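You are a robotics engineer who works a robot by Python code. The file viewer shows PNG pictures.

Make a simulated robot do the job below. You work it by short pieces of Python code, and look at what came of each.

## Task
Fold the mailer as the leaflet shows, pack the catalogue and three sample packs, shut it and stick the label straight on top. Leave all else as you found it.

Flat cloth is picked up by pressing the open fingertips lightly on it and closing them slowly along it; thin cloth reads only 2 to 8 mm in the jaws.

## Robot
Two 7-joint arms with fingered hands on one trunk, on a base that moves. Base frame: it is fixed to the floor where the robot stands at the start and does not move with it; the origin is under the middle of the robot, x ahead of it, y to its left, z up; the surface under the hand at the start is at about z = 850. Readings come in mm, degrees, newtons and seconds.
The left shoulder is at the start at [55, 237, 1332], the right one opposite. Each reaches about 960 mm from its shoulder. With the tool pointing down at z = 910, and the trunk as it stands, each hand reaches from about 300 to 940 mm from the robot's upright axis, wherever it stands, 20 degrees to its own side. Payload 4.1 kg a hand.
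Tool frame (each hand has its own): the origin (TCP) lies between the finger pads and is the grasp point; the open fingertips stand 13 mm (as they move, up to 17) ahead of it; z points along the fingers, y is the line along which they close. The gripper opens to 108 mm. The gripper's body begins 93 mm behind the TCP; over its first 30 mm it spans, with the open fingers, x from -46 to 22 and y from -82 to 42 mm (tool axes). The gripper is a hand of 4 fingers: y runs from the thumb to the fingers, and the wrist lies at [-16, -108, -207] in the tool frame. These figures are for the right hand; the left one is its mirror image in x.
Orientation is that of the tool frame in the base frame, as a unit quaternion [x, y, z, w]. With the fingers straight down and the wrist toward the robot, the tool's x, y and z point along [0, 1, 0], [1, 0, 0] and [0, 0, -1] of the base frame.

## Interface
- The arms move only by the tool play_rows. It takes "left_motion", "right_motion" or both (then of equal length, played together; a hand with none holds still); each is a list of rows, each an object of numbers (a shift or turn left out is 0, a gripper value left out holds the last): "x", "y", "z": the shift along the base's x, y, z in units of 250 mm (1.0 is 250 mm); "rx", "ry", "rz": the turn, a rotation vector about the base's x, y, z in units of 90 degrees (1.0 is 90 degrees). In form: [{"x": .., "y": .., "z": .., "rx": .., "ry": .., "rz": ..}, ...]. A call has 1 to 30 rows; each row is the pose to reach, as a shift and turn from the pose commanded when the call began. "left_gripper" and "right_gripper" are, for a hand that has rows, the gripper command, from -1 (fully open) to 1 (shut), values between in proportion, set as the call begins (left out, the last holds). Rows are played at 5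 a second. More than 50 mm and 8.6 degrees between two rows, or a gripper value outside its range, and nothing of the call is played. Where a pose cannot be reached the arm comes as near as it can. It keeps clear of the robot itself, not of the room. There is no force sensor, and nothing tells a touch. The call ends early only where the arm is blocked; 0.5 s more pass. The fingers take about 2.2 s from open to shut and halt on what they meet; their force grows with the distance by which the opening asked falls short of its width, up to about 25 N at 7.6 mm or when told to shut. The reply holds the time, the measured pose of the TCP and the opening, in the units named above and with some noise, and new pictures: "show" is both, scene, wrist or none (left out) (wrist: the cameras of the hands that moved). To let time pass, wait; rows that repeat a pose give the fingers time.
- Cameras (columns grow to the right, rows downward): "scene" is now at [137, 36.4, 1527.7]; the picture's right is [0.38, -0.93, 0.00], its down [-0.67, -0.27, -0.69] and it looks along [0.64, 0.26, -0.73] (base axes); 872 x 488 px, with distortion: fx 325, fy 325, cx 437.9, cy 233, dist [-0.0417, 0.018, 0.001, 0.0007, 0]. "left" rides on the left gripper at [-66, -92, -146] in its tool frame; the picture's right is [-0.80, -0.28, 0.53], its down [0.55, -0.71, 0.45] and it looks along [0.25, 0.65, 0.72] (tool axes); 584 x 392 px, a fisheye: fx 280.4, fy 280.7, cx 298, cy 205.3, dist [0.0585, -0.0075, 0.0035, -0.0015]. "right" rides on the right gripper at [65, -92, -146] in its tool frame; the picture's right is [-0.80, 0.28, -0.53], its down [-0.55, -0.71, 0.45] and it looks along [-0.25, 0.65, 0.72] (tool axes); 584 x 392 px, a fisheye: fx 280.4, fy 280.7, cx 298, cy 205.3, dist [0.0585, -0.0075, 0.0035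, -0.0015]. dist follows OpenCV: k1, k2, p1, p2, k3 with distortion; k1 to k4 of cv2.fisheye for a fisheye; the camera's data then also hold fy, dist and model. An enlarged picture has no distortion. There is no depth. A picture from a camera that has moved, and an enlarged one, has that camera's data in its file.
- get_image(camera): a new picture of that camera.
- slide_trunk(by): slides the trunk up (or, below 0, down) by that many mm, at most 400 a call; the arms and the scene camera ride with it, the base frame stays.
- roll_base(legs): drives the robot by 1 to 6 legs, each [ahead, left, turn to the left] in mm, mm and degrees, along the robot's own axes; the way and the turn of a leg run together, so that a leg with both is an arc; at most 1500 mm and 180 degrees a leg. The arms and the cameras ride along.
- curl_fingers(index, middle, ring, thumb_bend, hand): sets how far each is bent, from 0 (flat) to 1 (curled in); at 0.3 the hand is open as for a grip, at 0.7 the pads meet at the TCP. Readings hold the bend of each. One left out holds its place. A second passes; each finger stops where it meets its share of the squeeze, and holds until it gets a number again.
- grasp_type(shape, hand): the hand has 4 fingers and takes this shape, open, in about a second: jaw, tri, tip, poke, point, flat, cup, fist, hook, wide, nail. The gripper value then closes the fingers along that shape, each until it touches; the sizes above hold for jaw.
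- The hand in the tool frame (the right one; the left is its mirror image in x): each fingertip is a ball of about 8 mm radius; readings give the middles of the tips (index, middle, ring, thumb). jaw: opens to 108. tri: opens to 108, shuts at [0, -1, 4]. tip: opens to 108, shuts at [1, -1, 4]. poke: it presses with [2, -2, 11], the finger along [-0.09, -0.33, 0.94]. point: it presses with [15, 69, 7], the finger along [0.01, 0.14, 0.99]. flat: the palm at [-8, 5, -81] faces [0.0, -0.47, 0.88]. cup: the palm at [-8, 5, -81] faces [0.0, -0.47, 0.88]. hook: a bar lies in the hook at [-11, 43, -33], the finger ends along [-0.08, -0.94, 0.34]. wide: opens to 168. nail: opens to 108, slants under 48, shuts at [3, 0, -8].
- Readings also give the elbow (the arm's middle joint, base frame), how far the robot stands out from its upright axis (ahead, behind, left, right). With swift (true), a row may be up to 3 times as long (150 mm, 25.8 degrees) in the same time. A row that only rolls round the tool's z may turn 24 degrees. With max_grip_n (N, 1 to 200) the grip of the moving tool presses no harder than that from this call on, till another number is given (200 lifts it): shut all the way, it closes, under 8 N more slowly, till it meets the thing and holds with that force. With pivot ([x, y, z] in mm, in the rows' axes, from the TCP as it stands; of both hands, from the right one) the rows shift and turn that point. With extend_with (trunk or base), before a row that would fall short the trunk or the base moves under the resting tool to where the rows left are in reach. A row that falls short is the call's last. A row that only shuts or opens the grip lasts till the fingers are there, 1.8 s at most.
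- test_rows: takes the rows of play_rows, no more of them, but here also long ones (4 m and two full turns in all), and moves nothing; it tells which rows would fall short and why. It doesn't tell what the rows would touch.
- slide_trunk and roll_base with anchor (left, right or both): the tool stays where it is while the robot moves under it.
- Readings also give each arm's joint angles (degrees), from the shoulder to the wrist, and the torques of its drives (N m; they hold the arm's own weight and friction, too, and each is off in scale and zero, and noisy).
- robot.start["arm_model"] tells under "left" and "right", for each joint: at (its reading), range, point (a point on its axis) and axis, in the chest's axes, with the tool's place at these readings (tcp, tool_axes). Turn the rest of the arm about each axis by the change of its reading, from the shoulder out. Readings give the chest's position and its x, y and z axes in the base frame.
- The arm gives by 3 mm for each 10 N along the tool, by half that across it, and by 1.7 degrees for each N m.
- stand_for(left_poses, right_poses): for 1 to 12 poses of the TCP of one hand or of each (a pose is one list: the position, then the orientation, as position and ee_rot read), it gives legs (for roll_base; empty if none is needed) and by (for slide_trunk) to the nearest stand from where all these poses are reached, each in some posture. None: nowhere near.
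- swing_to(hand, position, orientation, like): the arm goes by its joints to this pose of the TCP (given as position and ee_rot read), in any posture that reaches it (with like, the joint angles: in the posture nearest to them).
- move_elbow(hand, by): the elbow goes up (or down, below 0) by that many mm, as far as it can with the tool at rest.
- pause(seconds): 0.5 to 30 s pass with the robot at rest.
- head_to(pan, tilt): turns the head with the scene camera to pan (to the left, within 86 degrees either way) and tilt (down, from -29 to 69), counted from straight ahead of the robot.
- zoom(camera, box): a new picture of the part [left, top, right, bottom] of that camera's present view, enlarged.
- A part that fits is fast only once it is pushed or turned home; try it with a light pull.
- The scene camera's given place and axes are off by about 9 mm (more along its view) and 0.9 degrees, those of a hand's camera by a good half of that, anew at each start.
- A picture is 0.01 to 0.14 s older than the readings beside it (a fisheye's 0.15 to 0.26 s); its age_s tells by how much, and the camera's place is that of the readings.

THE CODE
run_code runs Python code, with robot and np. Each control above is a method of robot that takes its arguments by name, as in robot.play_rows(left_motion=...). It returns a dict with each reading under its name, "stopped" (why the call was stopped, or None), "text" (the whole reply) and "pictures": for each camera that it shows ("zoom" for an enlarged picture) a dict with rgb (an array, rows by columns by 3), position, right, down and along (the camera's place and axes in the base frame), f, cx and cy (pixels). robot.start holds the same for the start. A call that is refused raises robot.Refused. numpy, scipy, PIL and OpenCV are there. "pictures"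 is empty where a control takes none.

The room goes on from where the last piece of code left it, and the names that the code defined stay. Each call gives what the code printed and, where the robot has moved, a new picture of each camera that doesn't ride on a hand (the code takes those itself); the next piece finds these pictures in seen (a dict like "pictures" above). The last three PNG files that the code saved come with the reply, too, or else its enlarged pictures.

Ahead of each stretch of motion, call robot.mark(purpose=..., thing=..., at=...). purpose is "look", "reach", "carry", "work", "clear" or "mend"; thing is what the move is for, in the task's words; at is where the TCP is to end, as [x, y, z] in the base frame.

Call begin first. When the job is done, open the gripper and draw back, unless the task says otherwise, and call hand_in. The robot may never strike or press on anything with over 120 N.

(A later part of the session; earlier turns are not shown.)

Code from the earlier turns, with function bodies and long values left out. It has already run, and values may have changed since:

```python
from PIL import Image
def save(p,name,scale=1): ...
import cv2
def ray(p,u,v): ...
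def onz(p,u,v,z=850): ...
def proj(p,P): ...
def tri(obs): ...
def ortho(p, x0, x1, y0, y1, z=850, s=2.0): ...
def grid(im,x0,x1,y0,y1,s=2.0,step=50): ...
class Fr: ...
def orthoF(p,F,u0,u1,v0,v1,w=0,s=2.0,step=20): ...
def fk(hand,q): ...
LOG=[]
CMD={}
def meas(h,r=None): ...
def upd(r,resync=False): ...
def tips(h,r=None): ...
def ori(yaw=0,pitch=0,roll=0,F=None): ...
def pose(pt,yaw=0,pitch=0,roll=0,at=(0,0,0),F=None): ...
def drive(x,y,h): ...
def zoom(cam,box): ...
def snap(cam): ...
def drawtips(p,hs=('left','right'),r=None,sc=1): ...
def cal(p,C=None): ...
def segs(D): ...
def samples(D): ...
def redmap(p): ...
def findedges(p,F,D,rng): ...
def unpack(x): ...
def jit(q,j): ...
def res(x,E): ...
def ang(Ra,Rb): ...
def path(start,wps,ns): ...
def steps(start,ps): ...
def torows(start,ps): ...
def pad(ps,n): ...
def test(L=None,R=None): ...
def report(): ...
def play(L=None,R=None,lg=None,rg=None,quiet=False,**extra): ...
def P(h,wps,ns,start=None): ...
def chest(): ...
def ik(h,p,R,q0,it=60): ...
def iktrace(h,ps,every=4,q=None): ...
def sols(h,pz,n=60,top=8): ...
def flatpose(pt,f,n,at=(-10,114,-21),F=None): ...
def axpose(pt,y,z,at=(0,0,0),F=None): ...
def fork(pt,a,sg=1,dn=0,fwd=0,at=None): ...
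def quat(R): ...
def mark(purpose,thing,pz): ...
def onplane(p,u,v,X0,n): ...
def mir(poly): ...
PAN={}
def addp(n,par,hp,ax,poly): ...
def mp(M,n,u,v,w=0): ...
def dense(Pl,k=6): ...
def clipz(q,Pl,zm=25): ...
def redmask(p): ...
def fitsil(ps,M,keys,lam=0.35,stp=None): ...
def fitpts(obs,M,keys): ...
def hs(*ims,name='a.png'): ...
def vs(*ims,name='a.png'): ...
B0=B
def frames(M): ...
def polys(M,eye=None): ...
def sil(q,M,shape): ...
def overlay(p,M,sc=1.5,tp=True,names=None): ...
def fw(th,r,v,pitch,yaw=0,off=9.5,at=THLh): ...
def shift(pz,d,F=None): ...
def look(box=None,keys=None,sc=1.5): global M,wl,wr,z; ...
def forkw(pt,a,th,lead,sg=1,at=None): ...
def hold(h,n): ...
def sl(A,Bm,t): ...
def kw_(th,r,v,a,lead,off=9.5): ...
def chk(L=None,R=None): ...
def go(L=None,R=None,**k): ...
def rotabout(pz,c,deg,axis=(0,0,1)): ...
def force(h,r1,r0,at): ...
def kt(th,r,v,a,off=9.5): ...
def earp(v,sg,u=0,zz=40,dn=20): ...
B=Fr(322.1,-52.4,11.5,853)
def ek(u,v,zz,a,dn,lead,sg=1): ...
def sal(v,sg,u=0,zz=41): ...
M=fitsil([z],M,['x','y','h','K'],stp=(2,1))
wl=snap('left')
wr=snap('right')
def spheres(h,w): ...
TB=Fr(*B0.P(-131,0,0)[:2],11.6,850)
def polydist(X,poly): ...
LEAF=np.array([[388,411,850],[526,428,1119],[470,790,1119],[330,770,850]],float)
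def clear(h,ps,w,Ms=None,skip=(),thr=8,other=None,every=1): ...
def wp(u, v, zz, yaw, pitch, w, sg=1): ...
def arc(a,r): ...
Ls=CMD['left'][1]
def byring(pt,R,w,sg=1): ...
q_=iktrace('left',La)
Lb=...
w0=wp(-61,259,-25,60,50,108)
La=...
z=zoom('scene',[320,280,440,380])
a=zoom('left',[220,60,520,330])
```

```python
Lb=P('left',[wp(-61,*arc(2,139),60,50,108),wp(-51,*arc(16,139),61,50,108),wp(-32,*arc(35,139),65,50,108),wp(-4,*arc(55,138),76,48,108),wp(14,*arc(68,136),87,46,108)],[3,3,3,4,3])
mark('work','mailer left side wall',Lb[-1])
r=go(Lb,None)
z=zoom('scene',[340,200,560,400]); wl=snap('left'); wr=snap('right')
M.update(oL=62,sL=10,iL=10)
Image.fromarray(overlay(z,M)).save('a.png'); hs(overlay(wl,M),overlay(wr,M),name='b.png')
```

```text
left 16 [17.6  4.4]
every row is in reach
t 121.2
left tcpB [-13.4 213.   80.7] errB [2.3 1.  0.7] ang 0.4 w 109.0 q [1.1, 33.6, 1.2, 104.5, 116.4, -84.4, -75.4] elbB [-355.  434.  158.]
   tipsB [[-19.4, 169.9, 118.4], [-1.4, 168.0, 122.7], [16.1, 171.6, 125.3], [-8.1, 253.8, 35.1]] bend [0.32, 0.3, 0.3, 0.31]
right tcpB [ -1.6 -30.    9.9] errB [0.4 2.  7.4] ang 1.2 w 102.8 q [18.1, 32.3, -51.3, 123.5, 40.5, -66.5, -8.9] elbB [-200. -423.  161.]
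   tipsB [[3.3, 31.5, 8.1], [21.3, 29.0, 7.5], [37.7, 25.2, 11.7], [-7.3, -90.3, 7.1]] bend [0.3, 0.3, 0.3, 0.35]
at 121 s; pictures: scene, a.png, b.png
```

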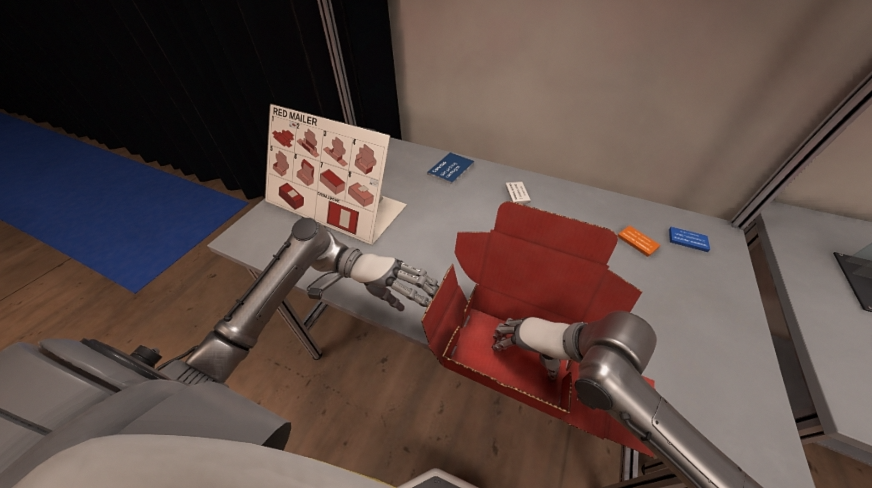

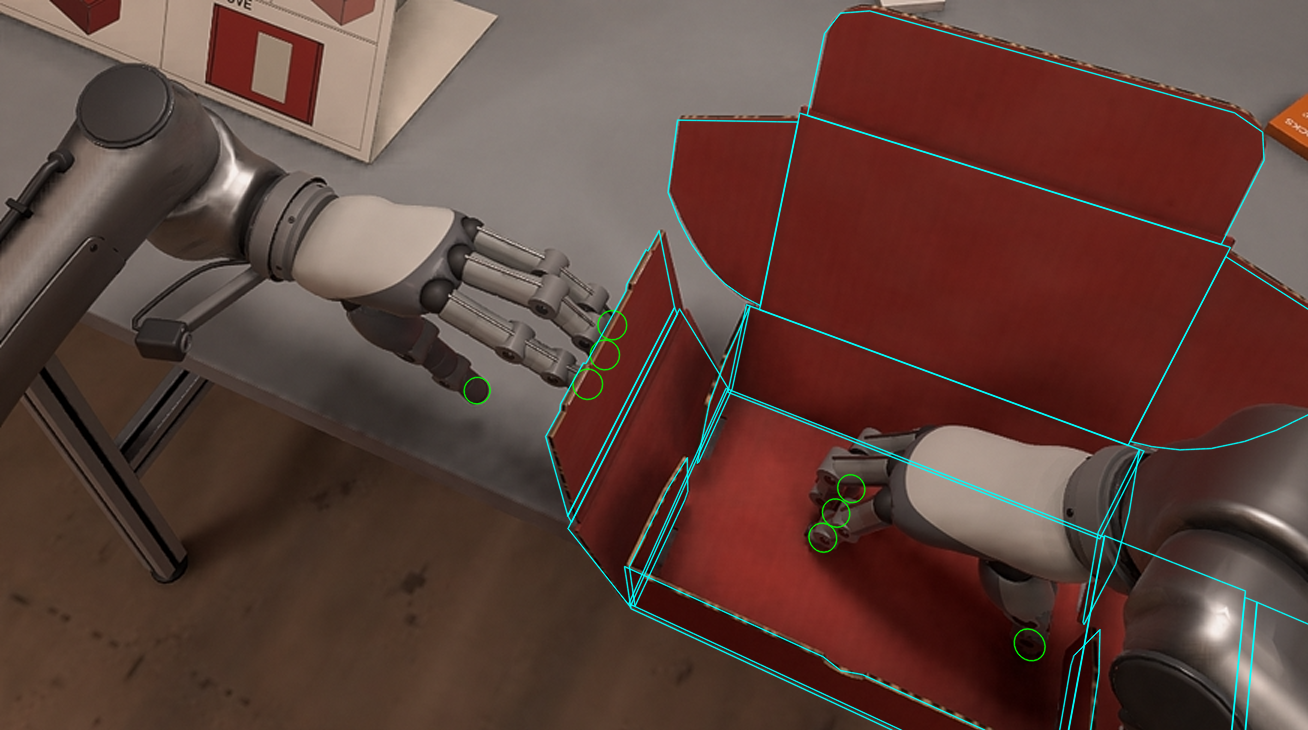

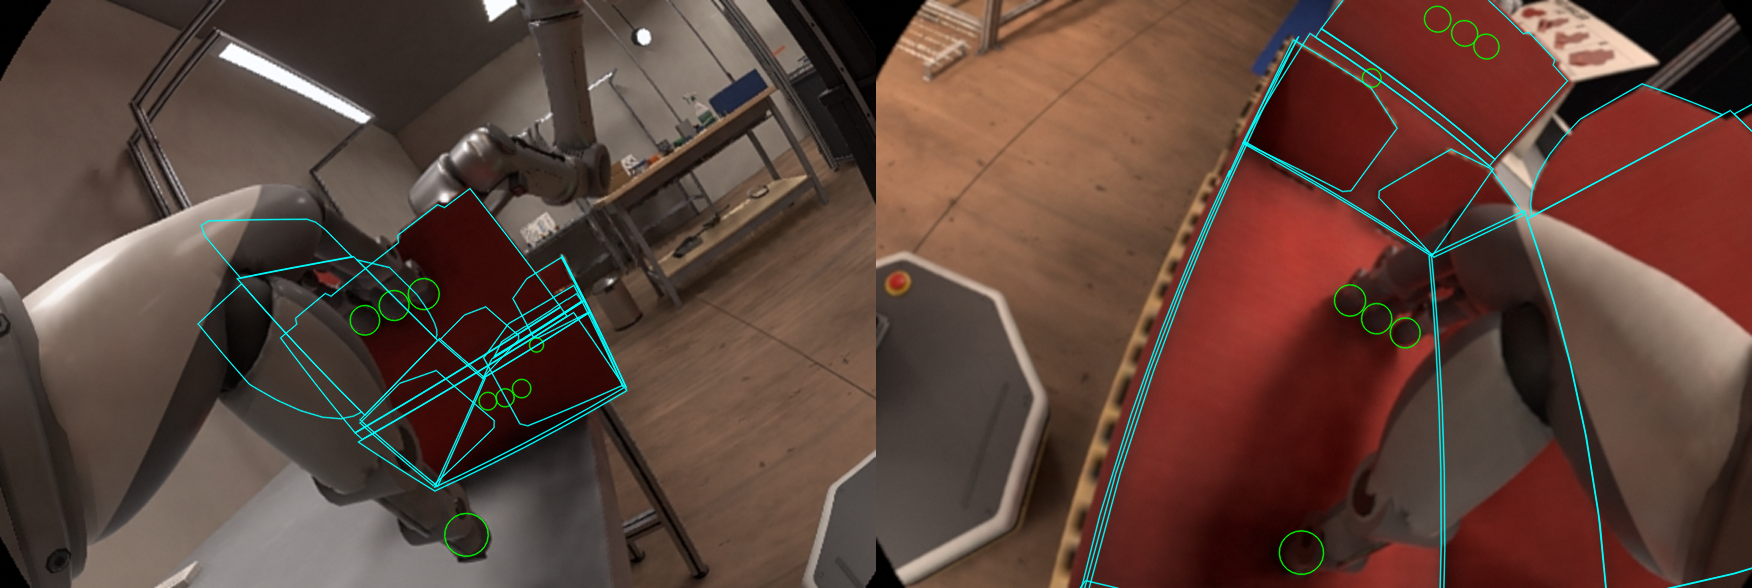

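```python
def wm(v,zz,pitch,w,sg=1,u=0,yaw=90): return pose((u,sg*v,zz),-sg*yaw,pitch,at=(sg*10,w/2+8,4))
La=P('left',[wm(150,128,46,85),wm(128,132,44,60),wm(105,132,40,54),wm(80,116,29,54)],[3,3,3,4])
mark('work','mailer left side wall',La[-1])
r=go(La,None,lg=0.357)
z=zoom('scene',[380,230,580,410]); wl=snap('left'); wr=snap('right')
M.update(oL=89,sL=30,iL=30)
Image.fromarray(overlay(z,M)).save('a.png'); hs(overlay(wl,M),overlay(wr,M),name='b.png')
```

```text
left 13 [11.7  3.4]
every row is in reach
t 124.3
left tcpB [ -8.2 113.8 102.6] errB [1.8 1.3 0.1] ang 0.5 w 53.4 q [8.0, 33.3, -14.3, 122.3, 93.1, -75.8, -53.0] elbB [-306.  427.  155.]
   tipsB [[-16.2, 82.0, 115.0], [1.8, 81.1, 115.9], [19.5, 82.4, 121.1], [-5.6, 143.2, 83.9]] bend [0.5, 0.5, 0.5, 0.49]
right tcpB [ -1.4 -30.   10. ] errB [0.6 2.  7.5] ang 1.3 w 102.8 q [18.0, 32.2, -51.3, 123.5, 40.3, -66.5, -8.7] elbB [-200. -423.  161.]
   tipsB [[3.8, 31.4, 8.3], [21.7, 28.8, 7.8], [38.2, 25.0, 11.9], [-7.3, -90.4, 7.1]] bend [0.3, 0.3, 0.3, 0.35]
at 124 s; pictures: scene, a.png, b.png
```

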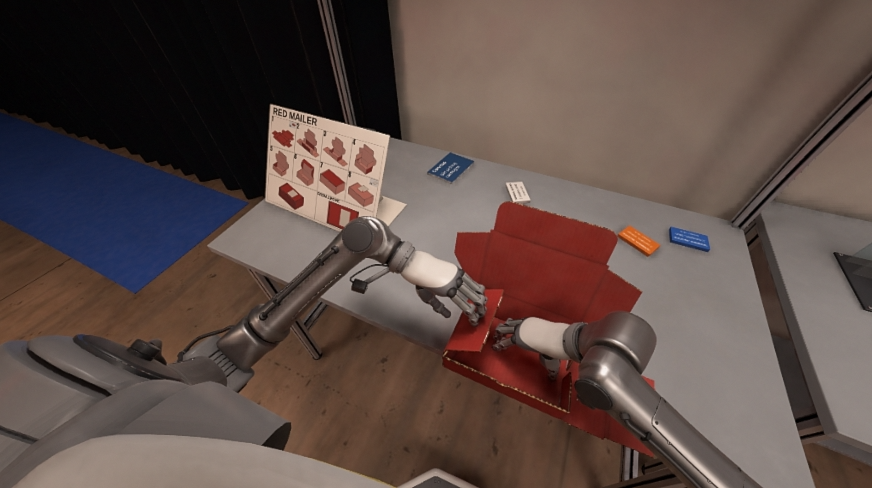

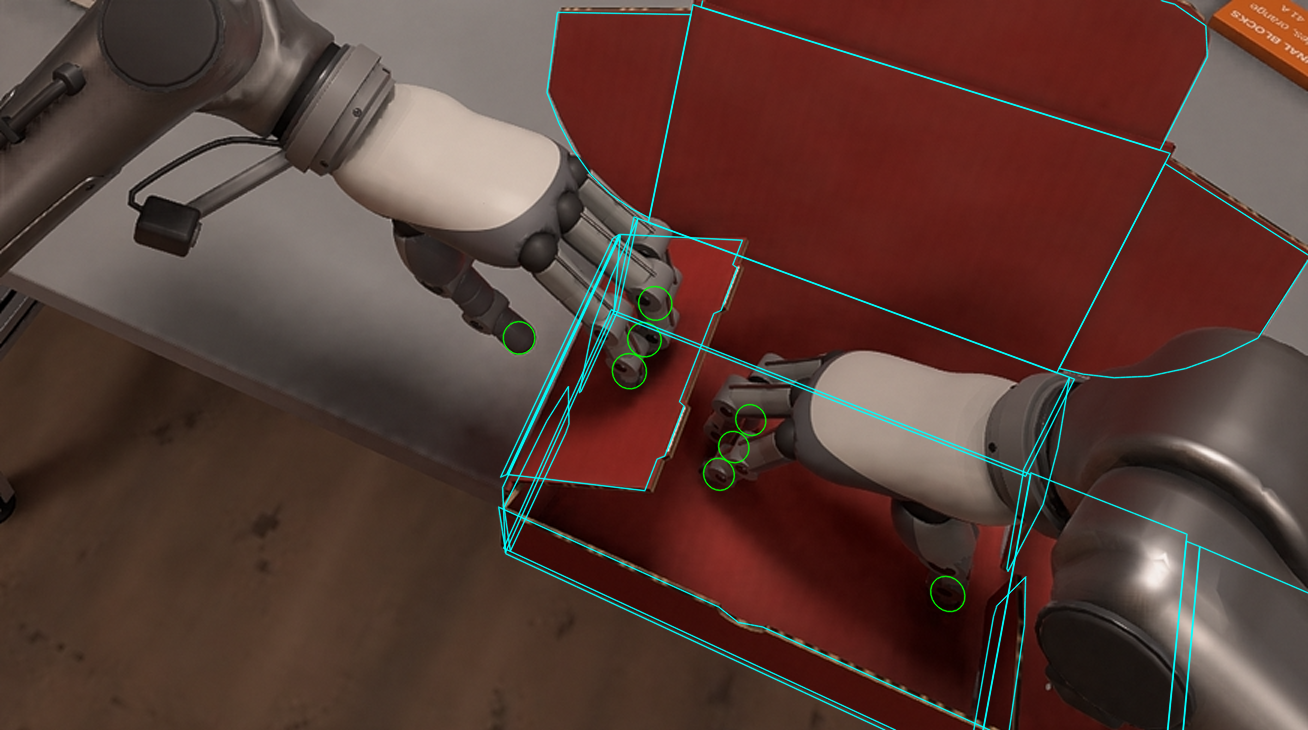

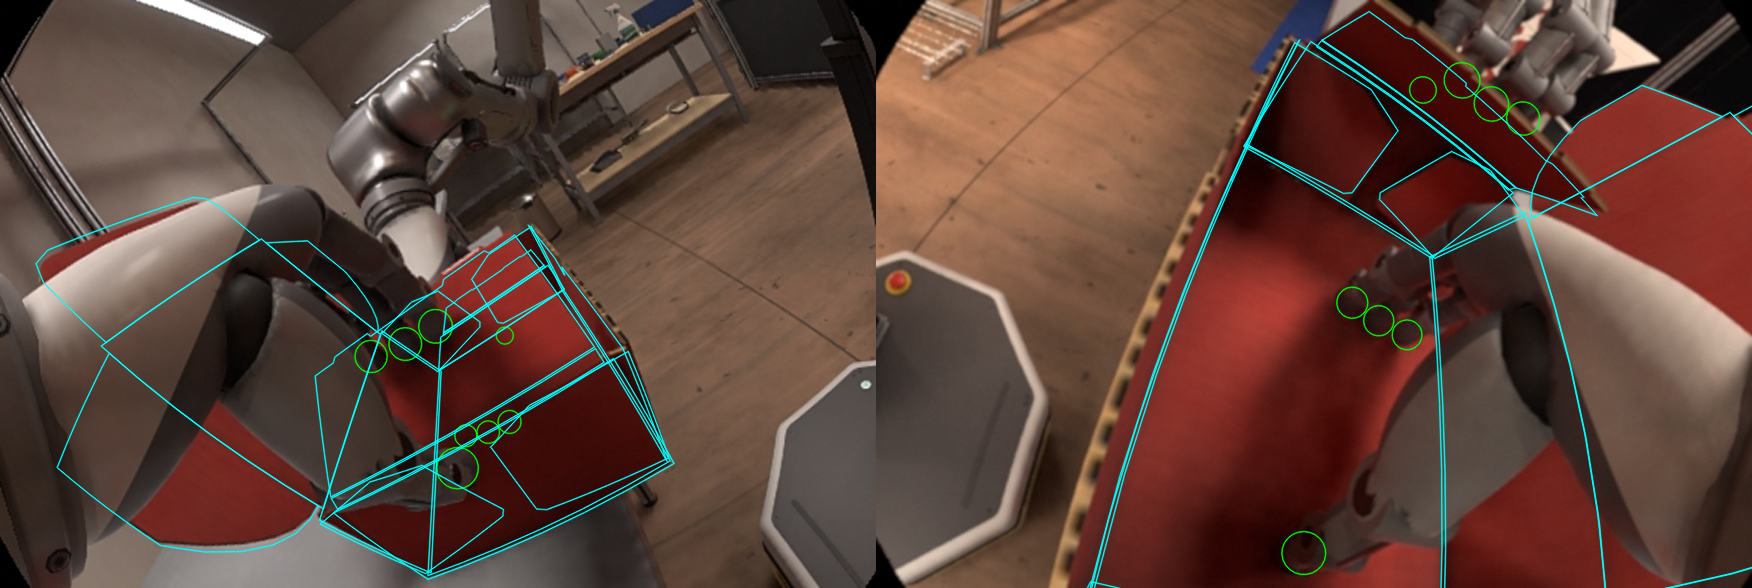

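```python
La=P('left',[wm(65,92,15,54),wm(61,63,7,54),wm(61,41,3,54)],[4,4,4])
clear('left',La,54,skip=('iL','sL'),other=([meas('right')],104),every=2)
mark('work','mailer left side wall',La[-1])
r=go(La,None)
z=zoom('scene',[380,230,580,410]); wl=snap('left'); wr=snap('right')
M.update(oL=88,sL=68,iL=68,K=81)
Image.fromarray(overlay(z,M)).save('a.png'); hs(overlay(wl,M),overlay(wr,M),name='b.png')
```

```text
left oL 2:thT+4 4:thT+1 6:thT+0 8:thT+0 10:thT+1
   left eFL 6:thT+6 8:thT+6 10:thT+6
left 12 [6.5 4.1]
every row is in reach
t 127.2
left tcpB [-6.6 92.2 56.1] errB [ 3.4 -4.  12.9] ang 2.2 w 57.2 q [15.7, 32.6, -32.0, 125.6, 65.8, -81.0, -36.5] elbB [-259.  414.  163.]
   tipsB [[-16.5, 55.5, 55.1], [3.5, 52.0, 56.0], [20.4, 58.1, 59.8], [-3.3, 126.2, 50.5]] bend [0.49, 0.47, 0.51, 0.5]
right tcpB [ -1.8 -30.4  10. ] errB [0.2 1.6 7.5] ang 1.3 w 102.7 q [18.3, 32.2, -51.3, 123.1, 40.5, -66.5, -9.0] elbB [-201. -423.  162.]
   tipsB [[3.2, 31.1, 8.1], [21.1, 28.6, 7.6], [37.6, 24.8, 11.8], [-7.6, -90.6, 6.6]] bend [0.3, 0.3, 0.3, 0.35]
at 127 s; pictures: scene, a.png, b.png
```

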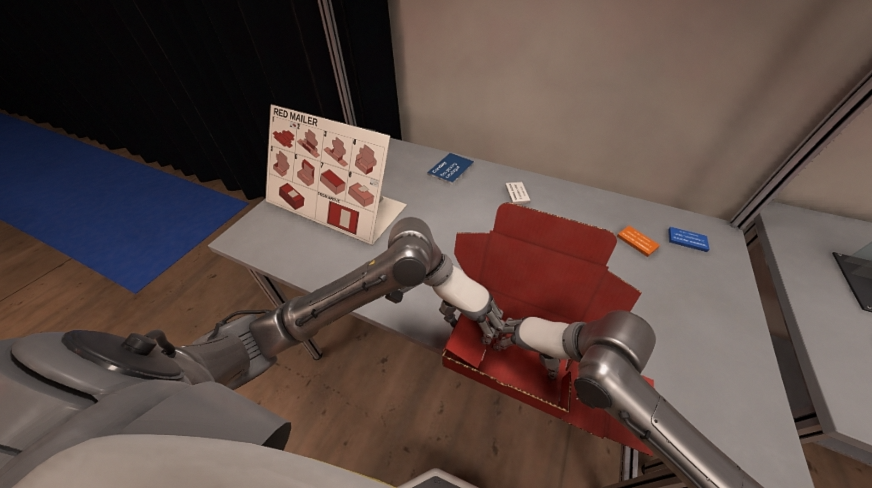

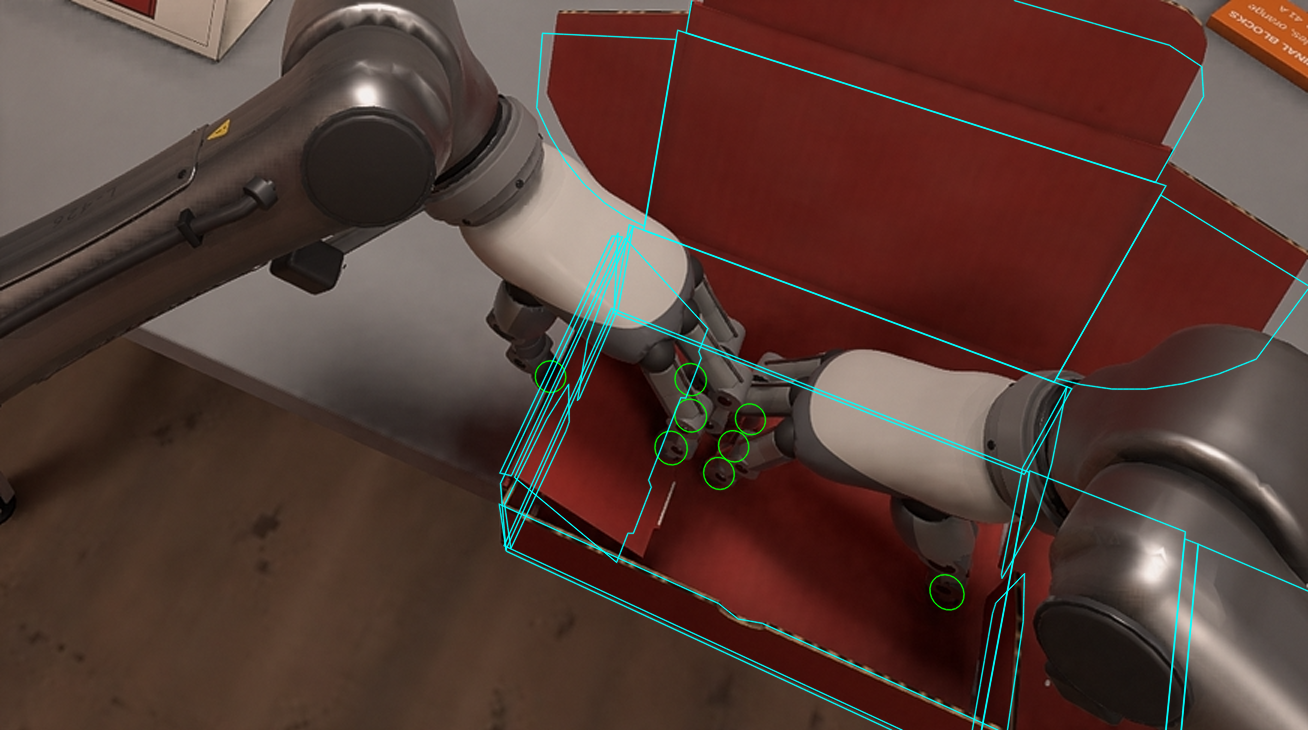

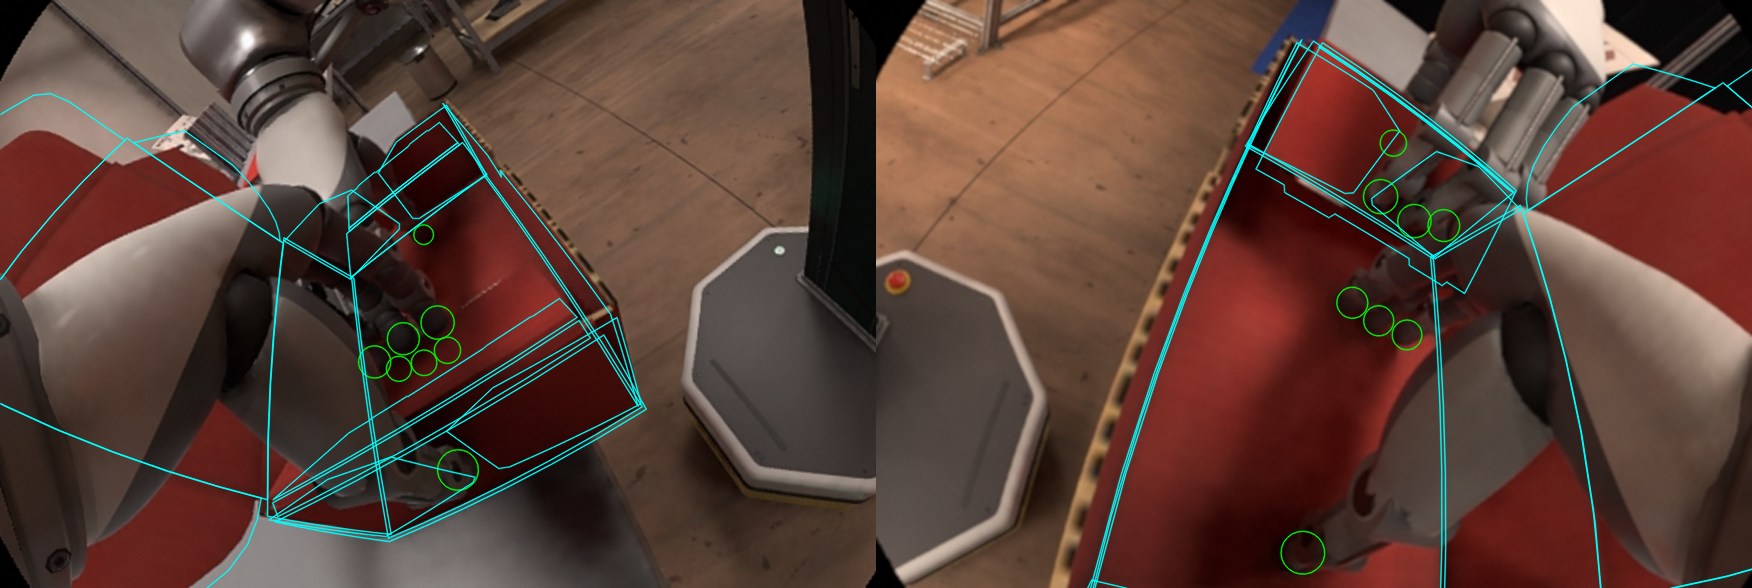

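```python
a=zoom('left',[160,180,450,385]); b=zoom('right',[230,10,450,200]); c=zoom('scene',[425,290,505,385])
def gam(im,g=0.6): return np.uint8(255*(im/255.)**g)
hs(gam(cv2.resize(a['rgb'],None,fx=1.4,fy=1.4,interpolation=cv2.INTER_CUBIC)),gam(cv2.resize(b['rgb'],None,fx=1.4,fy=1.4,interpolation=cv2.INTER_CUBIC)))
Image.fromarray(gam(cv2.resize(c['rgb'],None,fx=1.6,fy=1.6,interpolation=cv2.INTER_CUBIC))).save('b.png')
print(force('left',LOG[-1][1],LOG[-2][1],(10,35,4)))
```

```text
(array([-7.5,  2.4, 39.2]), array([ -9.5,   3.4,  -9.1, -11.6,  -3.4,  -3.8,  -0.3]), array([ 1.6, -1.6, -1.7,  1.8, -0.5, -0.2, -0.1]))
at 127 s; pictures: a.png, b.png
```

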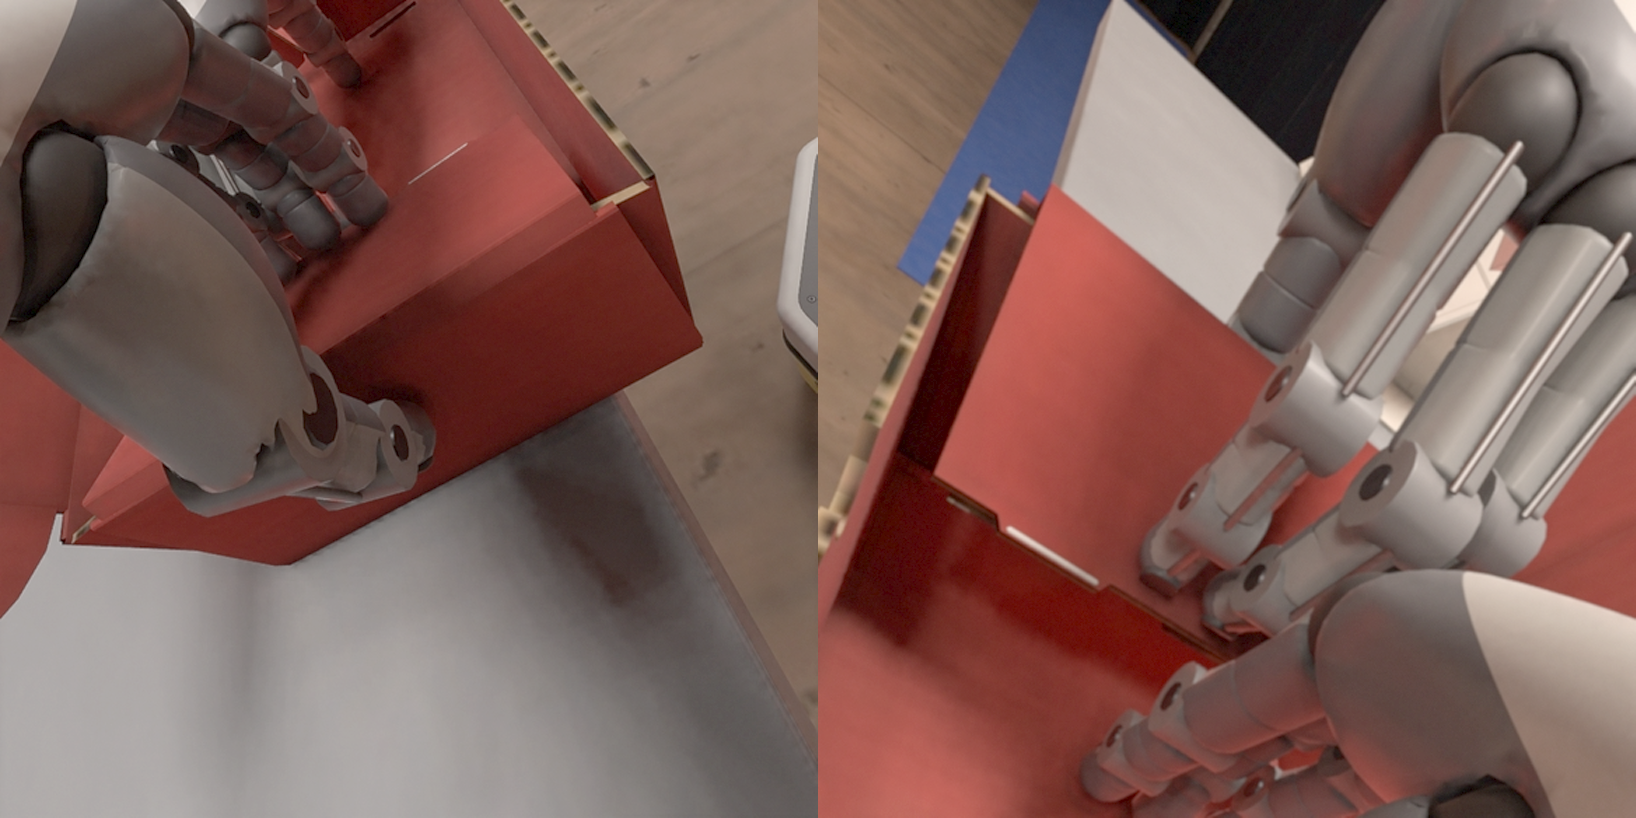

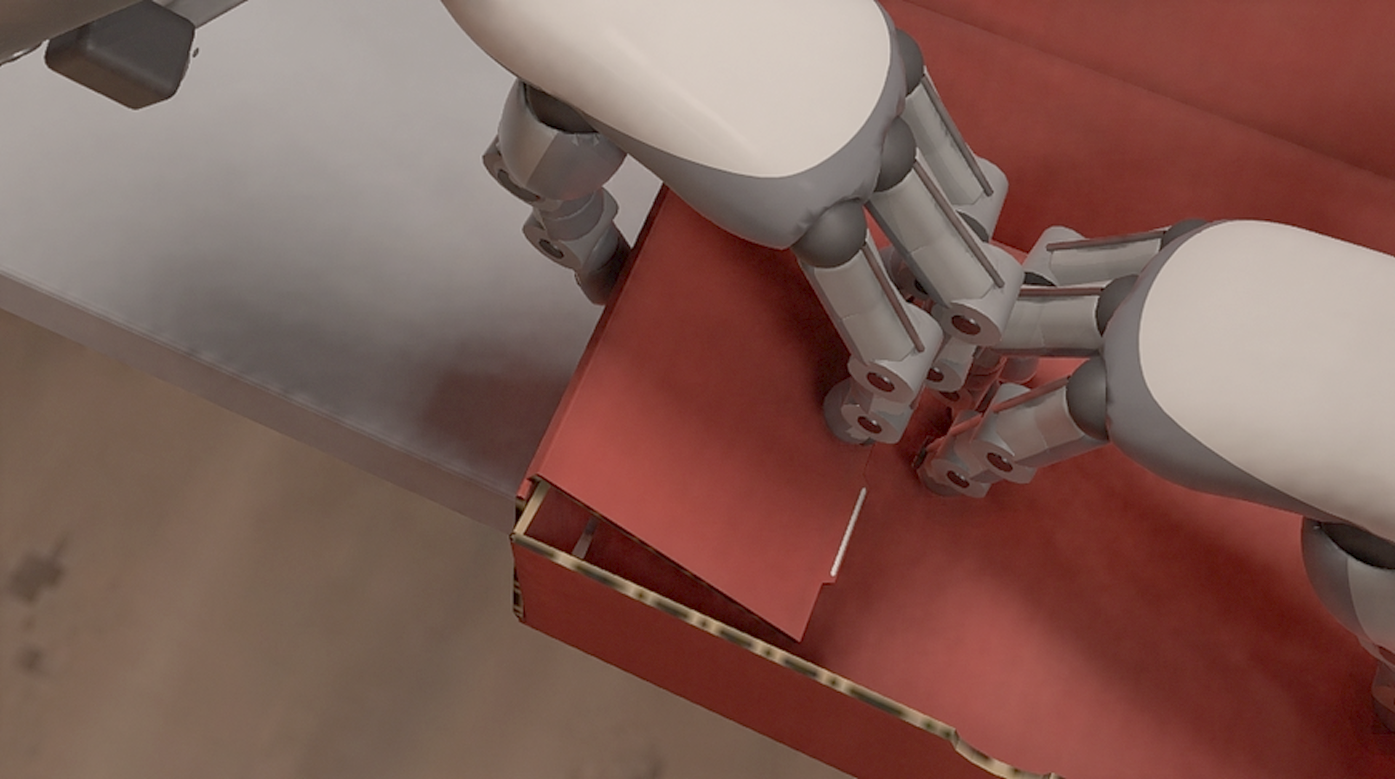

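```python
M.update(K=75,oL=89,sL=38,iL=38)
La=P('left',[wm(60,64,7,54),wm(65,92,15,54),wm(71,104,21,54)],[3,3,3])
IR=(9,61,4)
def ri(u,v,zz,yaw,pitch): return pose((u,v,zz),yaw,pitch,at=IR)
Ra=hold('right',7)+P('right',[pose((-2,-40,30),78,0),pose((0,-52,105),78,3),ri(30,-150,165,84,25),ri(85,-212,172,90,40),ri(140,-205,168,90,45),ri(136,-163,165,90,45)],[2,4,6,4,3,3])
clear('right',Ra[7:],108,other=([La[-1]],54)); 
mark('mend','mailer back wall',Ra[-1])
print(B.inv(mp(M,'fR',235,-163,-3)))
chk(La,Ra)
```

```text
right table 0:idxT+5
   right base 0:idxT+2
   right eFR 0:thT+7 1:thT+2 2:thT+0 3:thT-1
[ 113.44841074 -162.80242146  152.50938108]
left 29 [8.8 2.9]
right 29 [34.8  4.6]
every row is in reach
at 127 s; pictures: scene
```

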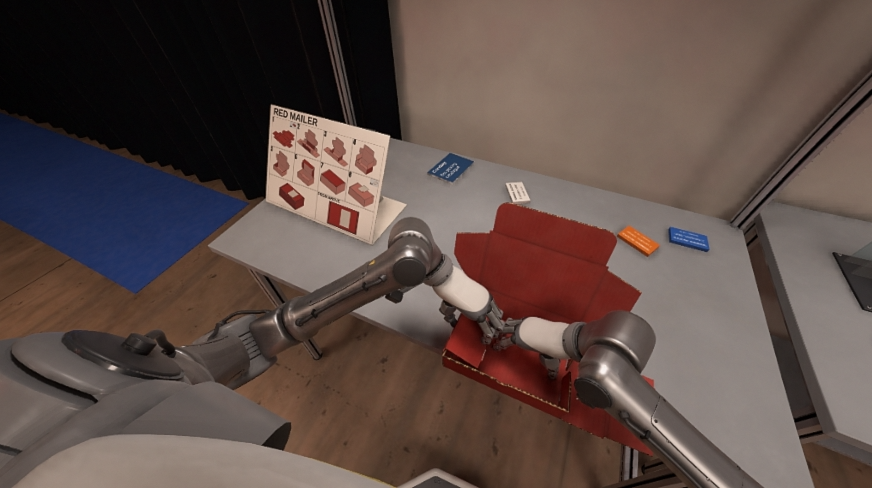

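```python
Ra=hold('right',7)+P('right',[pose((-2,-35,30),78,0),pose((0,-39,108),78,3),ri(30,-150,172,84,25),ri(85,-212,172,90,40),ri(140,-203,168,90,45),ri(132,-163,163,90,45),ri(89,-161,163,90,45)],[2,4,6,3,3,3,5])
clear('right',Ra[7:28],108,other=([La[-1]],54))
r=go(La,Ra)
z=zoom('scene',[360,190,680,470]); wl=snap('left'); wr=snap('right')
M.update(K=87)
M=fitsil([z],M,['x','y','h','K'],stp=(2,1))
print(B.inv([M['x'],M['y'],853]))
Image.fromarray(overlay(z,M)).save('a.png'); hs(overlay(wl,M),overlay(wr,M),name='b.png')
```

```text
right table 0:idxT+5
   right base 0:idxT+2
   right eFR 1:thT+7 2:thT+6 3:thT+7
   right fR 20:idxD+6
left 33 [8.8 2.9]
right 33 [38.4  6.2]
every row is in reach
t 135.4
left tcpB [ -8.7 106.   94.8] errB [ 1.3  0.8 -0.4] ang 0.2 w 54.5 q [10.7, 35.4, -20.5, 125.8, 84.3, -75.4, -45.8] elbB [-289.  435.  167.]
   tipsB [[-16.1, 72.8, 102.9], [0.6, 71.4, 104.5], [18.5, 73.3, 106.5], [-5.8, 137.6, 79.9]] bend [0.5, 0.5, 0.5, 0.49]
right tcpB [  97.1 -206.8  123. ] errB [-0.9  0.1  0.3] ang 0.4 w 108.3 q [13.6, 43.4, -8.5, 97.4, 123.3, -73.9, -74.5] elbB [-222. -504.  209.]
   tipsB [[89.3, -161.0, 163.6], [105.9, -160.8, 163.0], [124.3, -162.5, 166.5], [103.5, -248.3, 78.5]] bend [0.3, 0.3, 0.3, 0.3]
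{'x': 324.1, 'y': -56.3, 'h': 11.3, 'K': 87.6} 0.0674
[ 1.15826836 -4.23817155  0.        ]
at 135 s; pictures: scene, a.png, b.png
```

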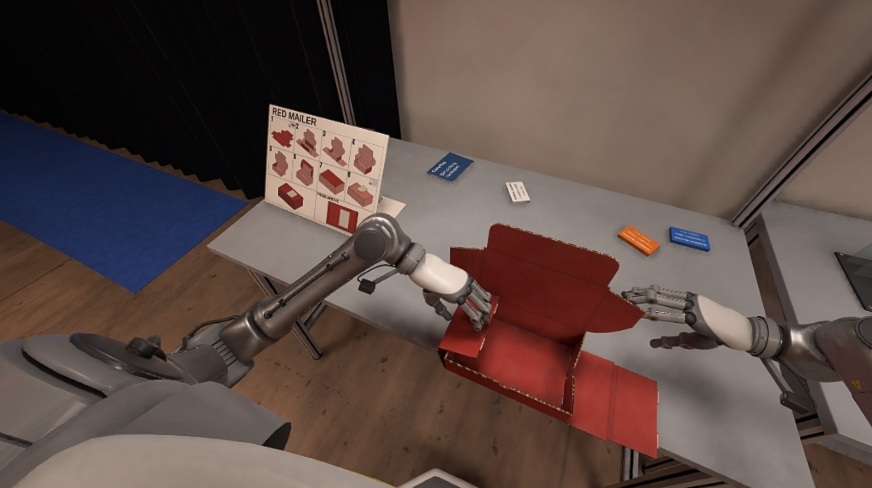

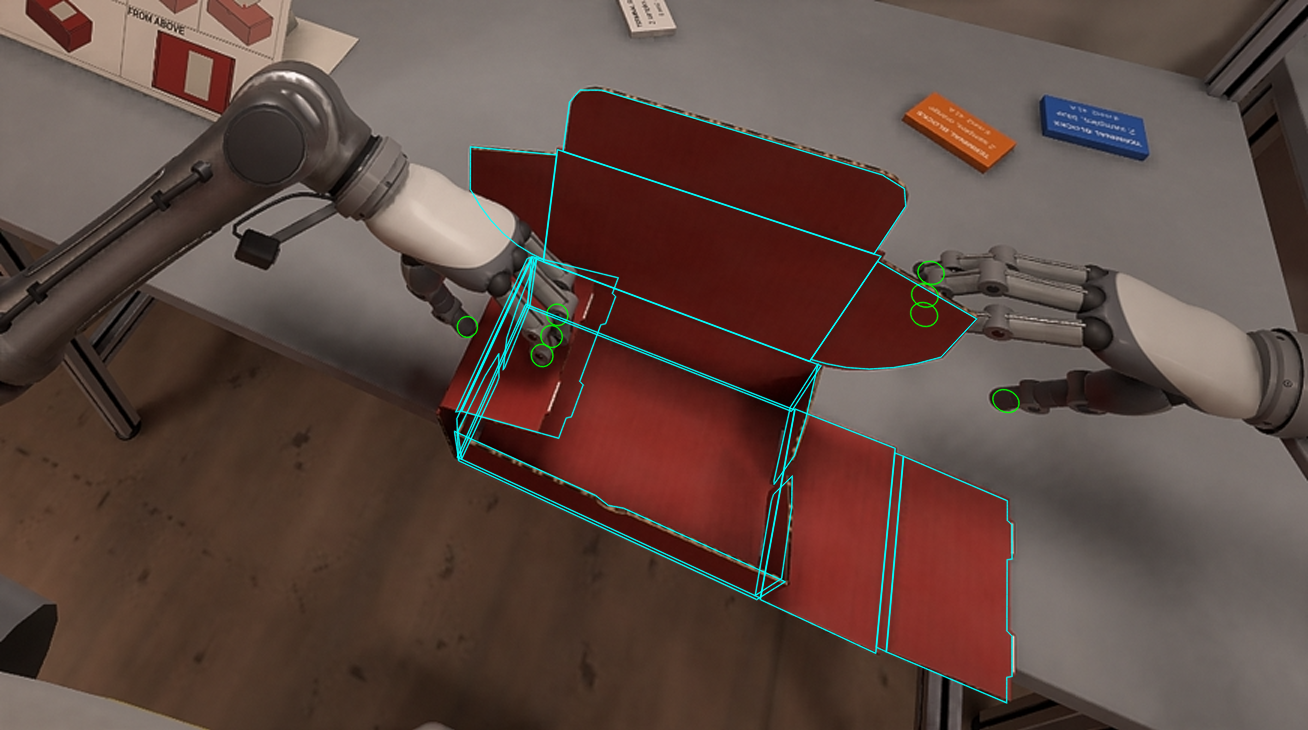

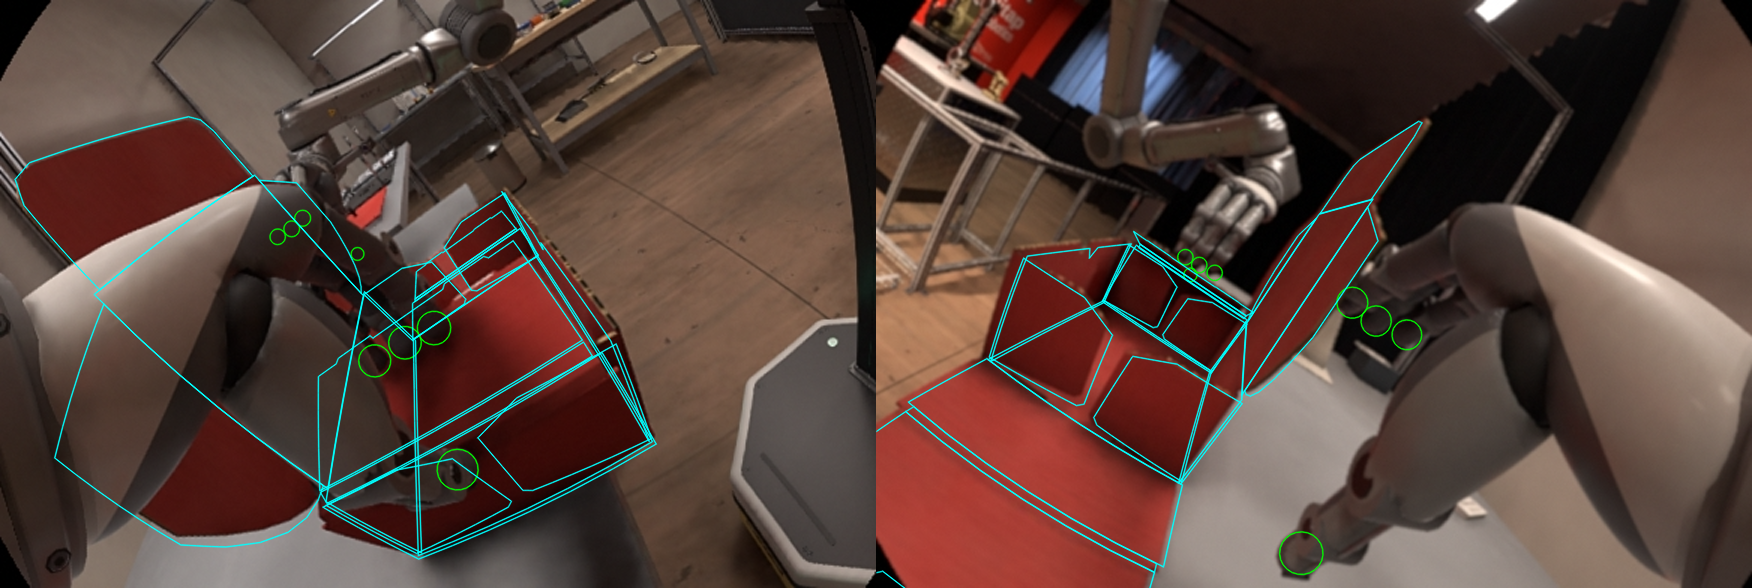

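```python
B=Fr(M['x'],M['y'],M['h'],853); M.update(F=82,oL=80,sL=40,iL=40)
RR=(-28,62,0)
def rr_(u,v,zz,yaw,pitch): return pose((u,v,zz),yaw,pitch,at=RR)
Ra=P('right',[ri(94,-205,163,90,45),ri(20,-212,150,82,45),rr_(-105,-150,105,62,45),rr_(-115,-55,66,52,45),rr_(-86,-45,65,52,45)],[2,3,5,4,4])
clear('right',Ra,108,other=([meas('left')],54))
mark('mend','mailer front wall',Ra[-1])
r=go(None,Ra)
z=zoom('scene',[360,190,680,470]); wl=snap('left'); wr=snap('right')
M.update(F=89)
M=fitsil([z],M,['x','y','h','K'],stp=(2,1))
print(B.inv([M['x'],M['y'],853]))
Image.fromarray(overlay(z,M)).save('a.png'); hs(overlay(wl,M),overlay(wr,M),name='b.png')
```

```text
right fR 0:idxT+5
   right F 15:rngT+6 16:rngT-3 17:rngT-8
right 18 [47.1  4.4]
every row is in reach
t 139.8
left tcpB [-10.7 112.   95. ] errB [ 0.9  2.7 -0.2] ang 0.1 w 54.6 q [10.9, 35.3, -20.5, 125.5, 84.4, -75.5, -45.8] elbB [-295.  437.  168.]
   tipsB [[-18.0, 78.8, 103.3], [-1.4, 80.1, 104.0], [16.6, 79.5, 106.9], [-8.0, 143.6, 79.9]] bend [0.5, 0.5, 0.5, 0.49]
right tcpB [-136.2  -61.    20.2] errB [-1.2  1.3 -1. ] ang 0.5 w 108.3 q [-37.6, 20.5, -25.5, 133.8, 73.5, -28.0, -71.5] elbB [-569. -370.  172.]
   tipsB [[-114.1, -20.6, 61.2], [-100.9, -30.8, 60.5], [-87.6, -43.6, 64.0], [-156.9, -97.1, -24.7]] bend [0.3, 0.3, 0.3, 0.3]
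{'x': 325.6, 'y': -57.7, 'h': 11.9, 'K': 87.3} 0.062
[ 1.20134402 -1.6492921   0.        ]
at 140 s; pictures: scene, a.png, b.png
```

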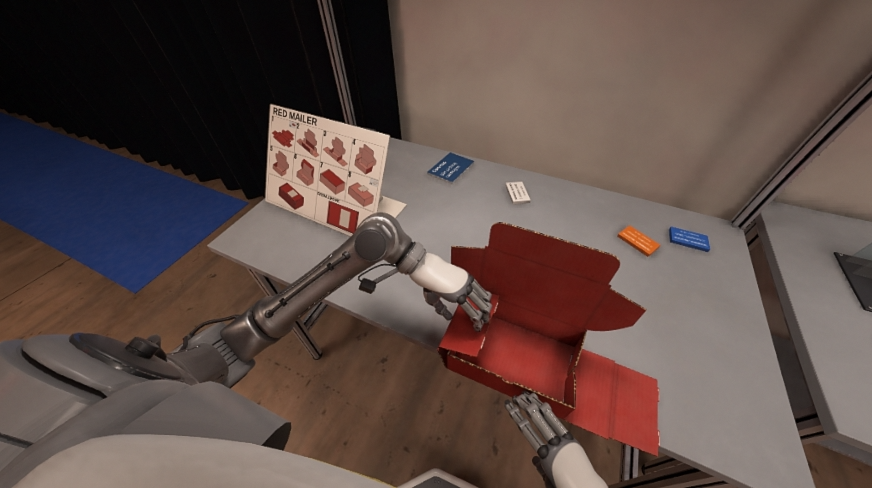

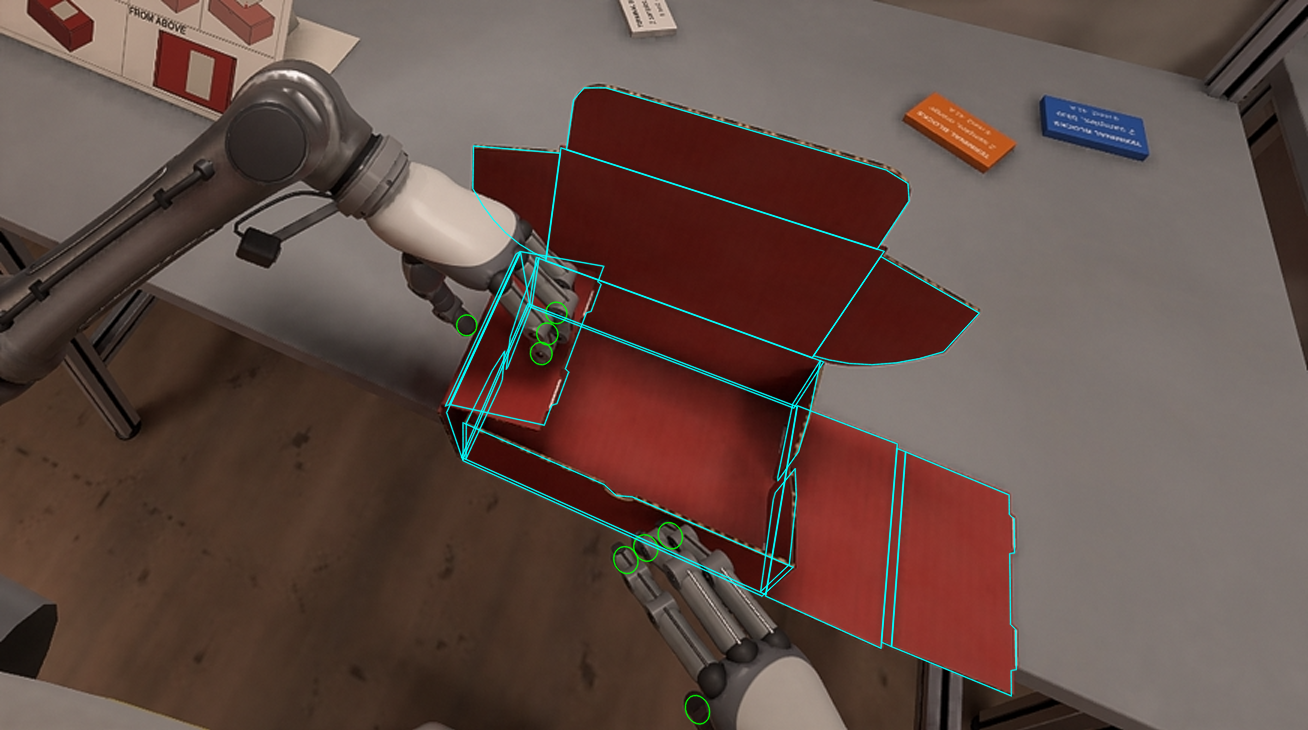

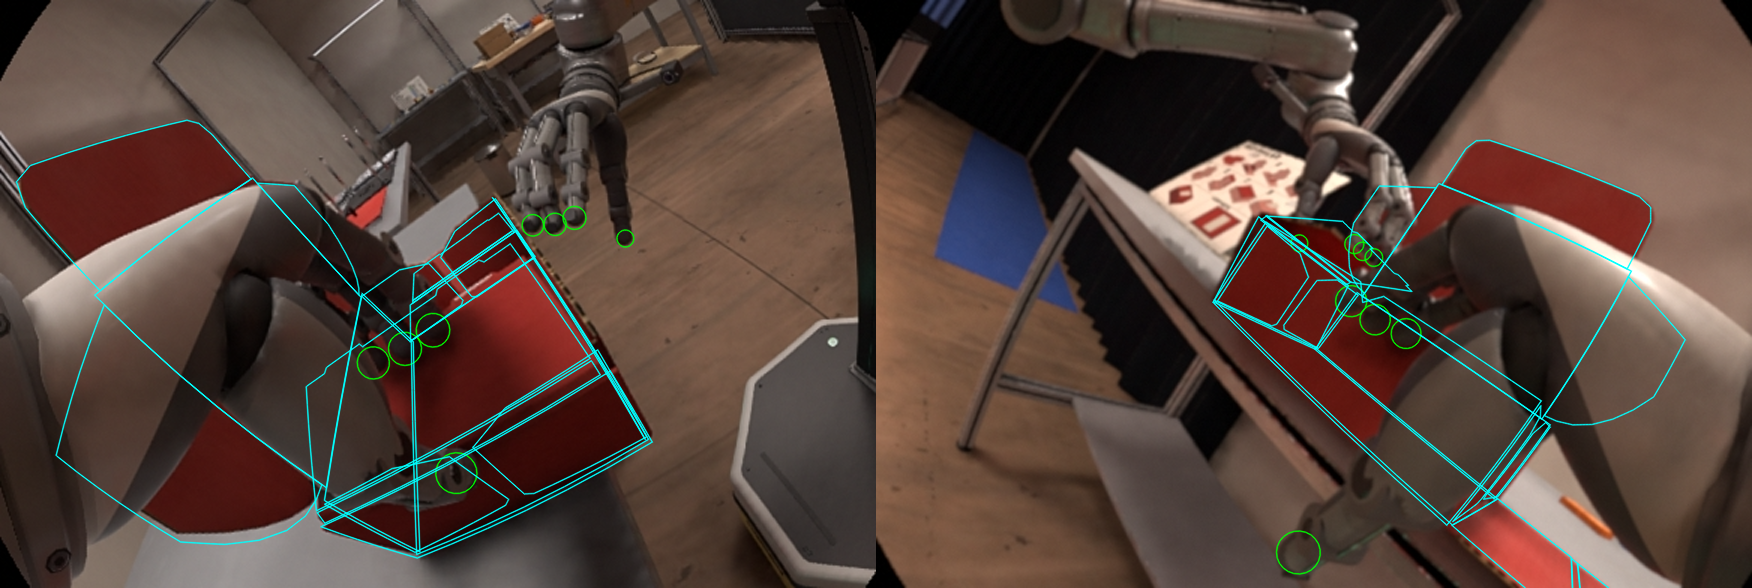

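```python
import inspect
report()
print(M)
z=zoom('scene',[360,190,680,470]); l=snap('left'); r_=snap('right')
```

```text
left tcpB [-10.7 112.   95. ] errB [ 0.9  2.7 -0.2] ang 0.1 w 54.6 q [10.9, 35.3, -20.5, 125.5, 84.4, -75.5, -45.8] elbB [-295.  437.  168.]
   tipsB [[-18.0, 78.8, 103.3], [-1.4, 80.1, 104.0], [16.6, 79.5, 106.9], [-8.0, 143.6, 79.9]] bend [0.5, 0.5, 0.5, 0.49]
right tcpB [-136.2  -61.    20.2] errB [-1.2  1.3 -1. ] ang 0.5 w 108.3 q [-37.6, 20.5, -25.5, 133.8, 73.5, -28.0, -71.5] elbB [-569. -370.  172.]
   tipsB [[-114.1, -20.6, 61.2], [-100.9, -30.8, 60.5], [-87.6, -43.6, 64.0], [-156.9, -97.1, -24.7]] bend [0.3, 0.3, 0.3, 0.3]
{'x': 325.5805409867086, 'y': -57.70480348120739, 'h': 11.878655261188594, 'z': 853, 'rx': 0, 'ry': 0, 'F': 89, 'K': 87.30422513500761, 'lid': 3.6747769425617824, 'tuck': 0, 'eFL': 92, 'eKL': 92, 'oL': 80, 'sL': 40, 'iL': 40, 'fL': 0.0, 'eFR': 92, 'eKR': 92, 'oR': 0, 'sR': 0.0, 'iR': 0.0, 'fR': 0.0, 'hd': 1.5}
at 140 s; pictures: 255_zoom.png
```

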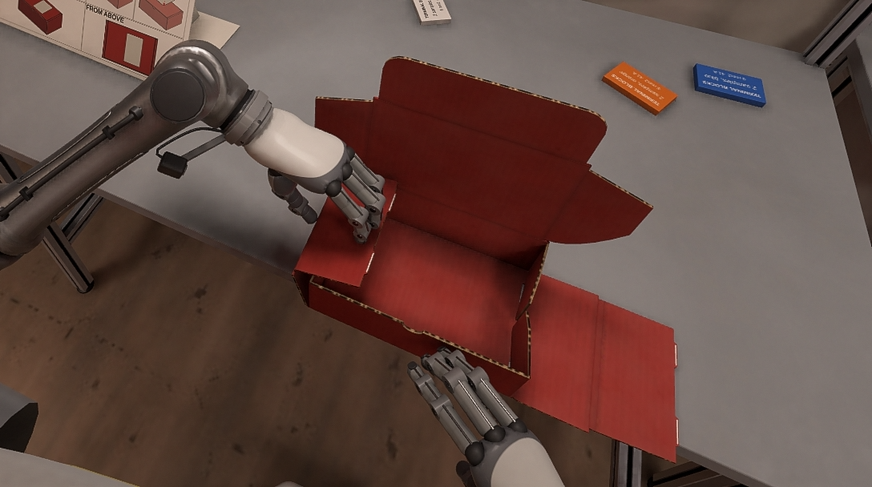

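```python
z=zoom('scene',[400,230,620,430]); l=snap('left'); r_=snap('right')
Image.fromarray(gam(overlay(z,M,1.5),.8)).save('a.png')
hs(gam(overlay(l,M,1.5),.7),gam(overlay(r_,M,1.5),.7),name='b.png')
hs(gam(cv2.resize(l['rgb'],None,fx=1.5,fy=1.5,interpolation=cv2.INTER_CUBIC),.7),gam(cv2.resize(r_['rgb'],None,fx=1.5,fy=1.5,interpolation=cv2.INTER_CUBIC),.7),name='c.png')
```

```text
at 140 s; pictures: a.png, b.png, c.png
```

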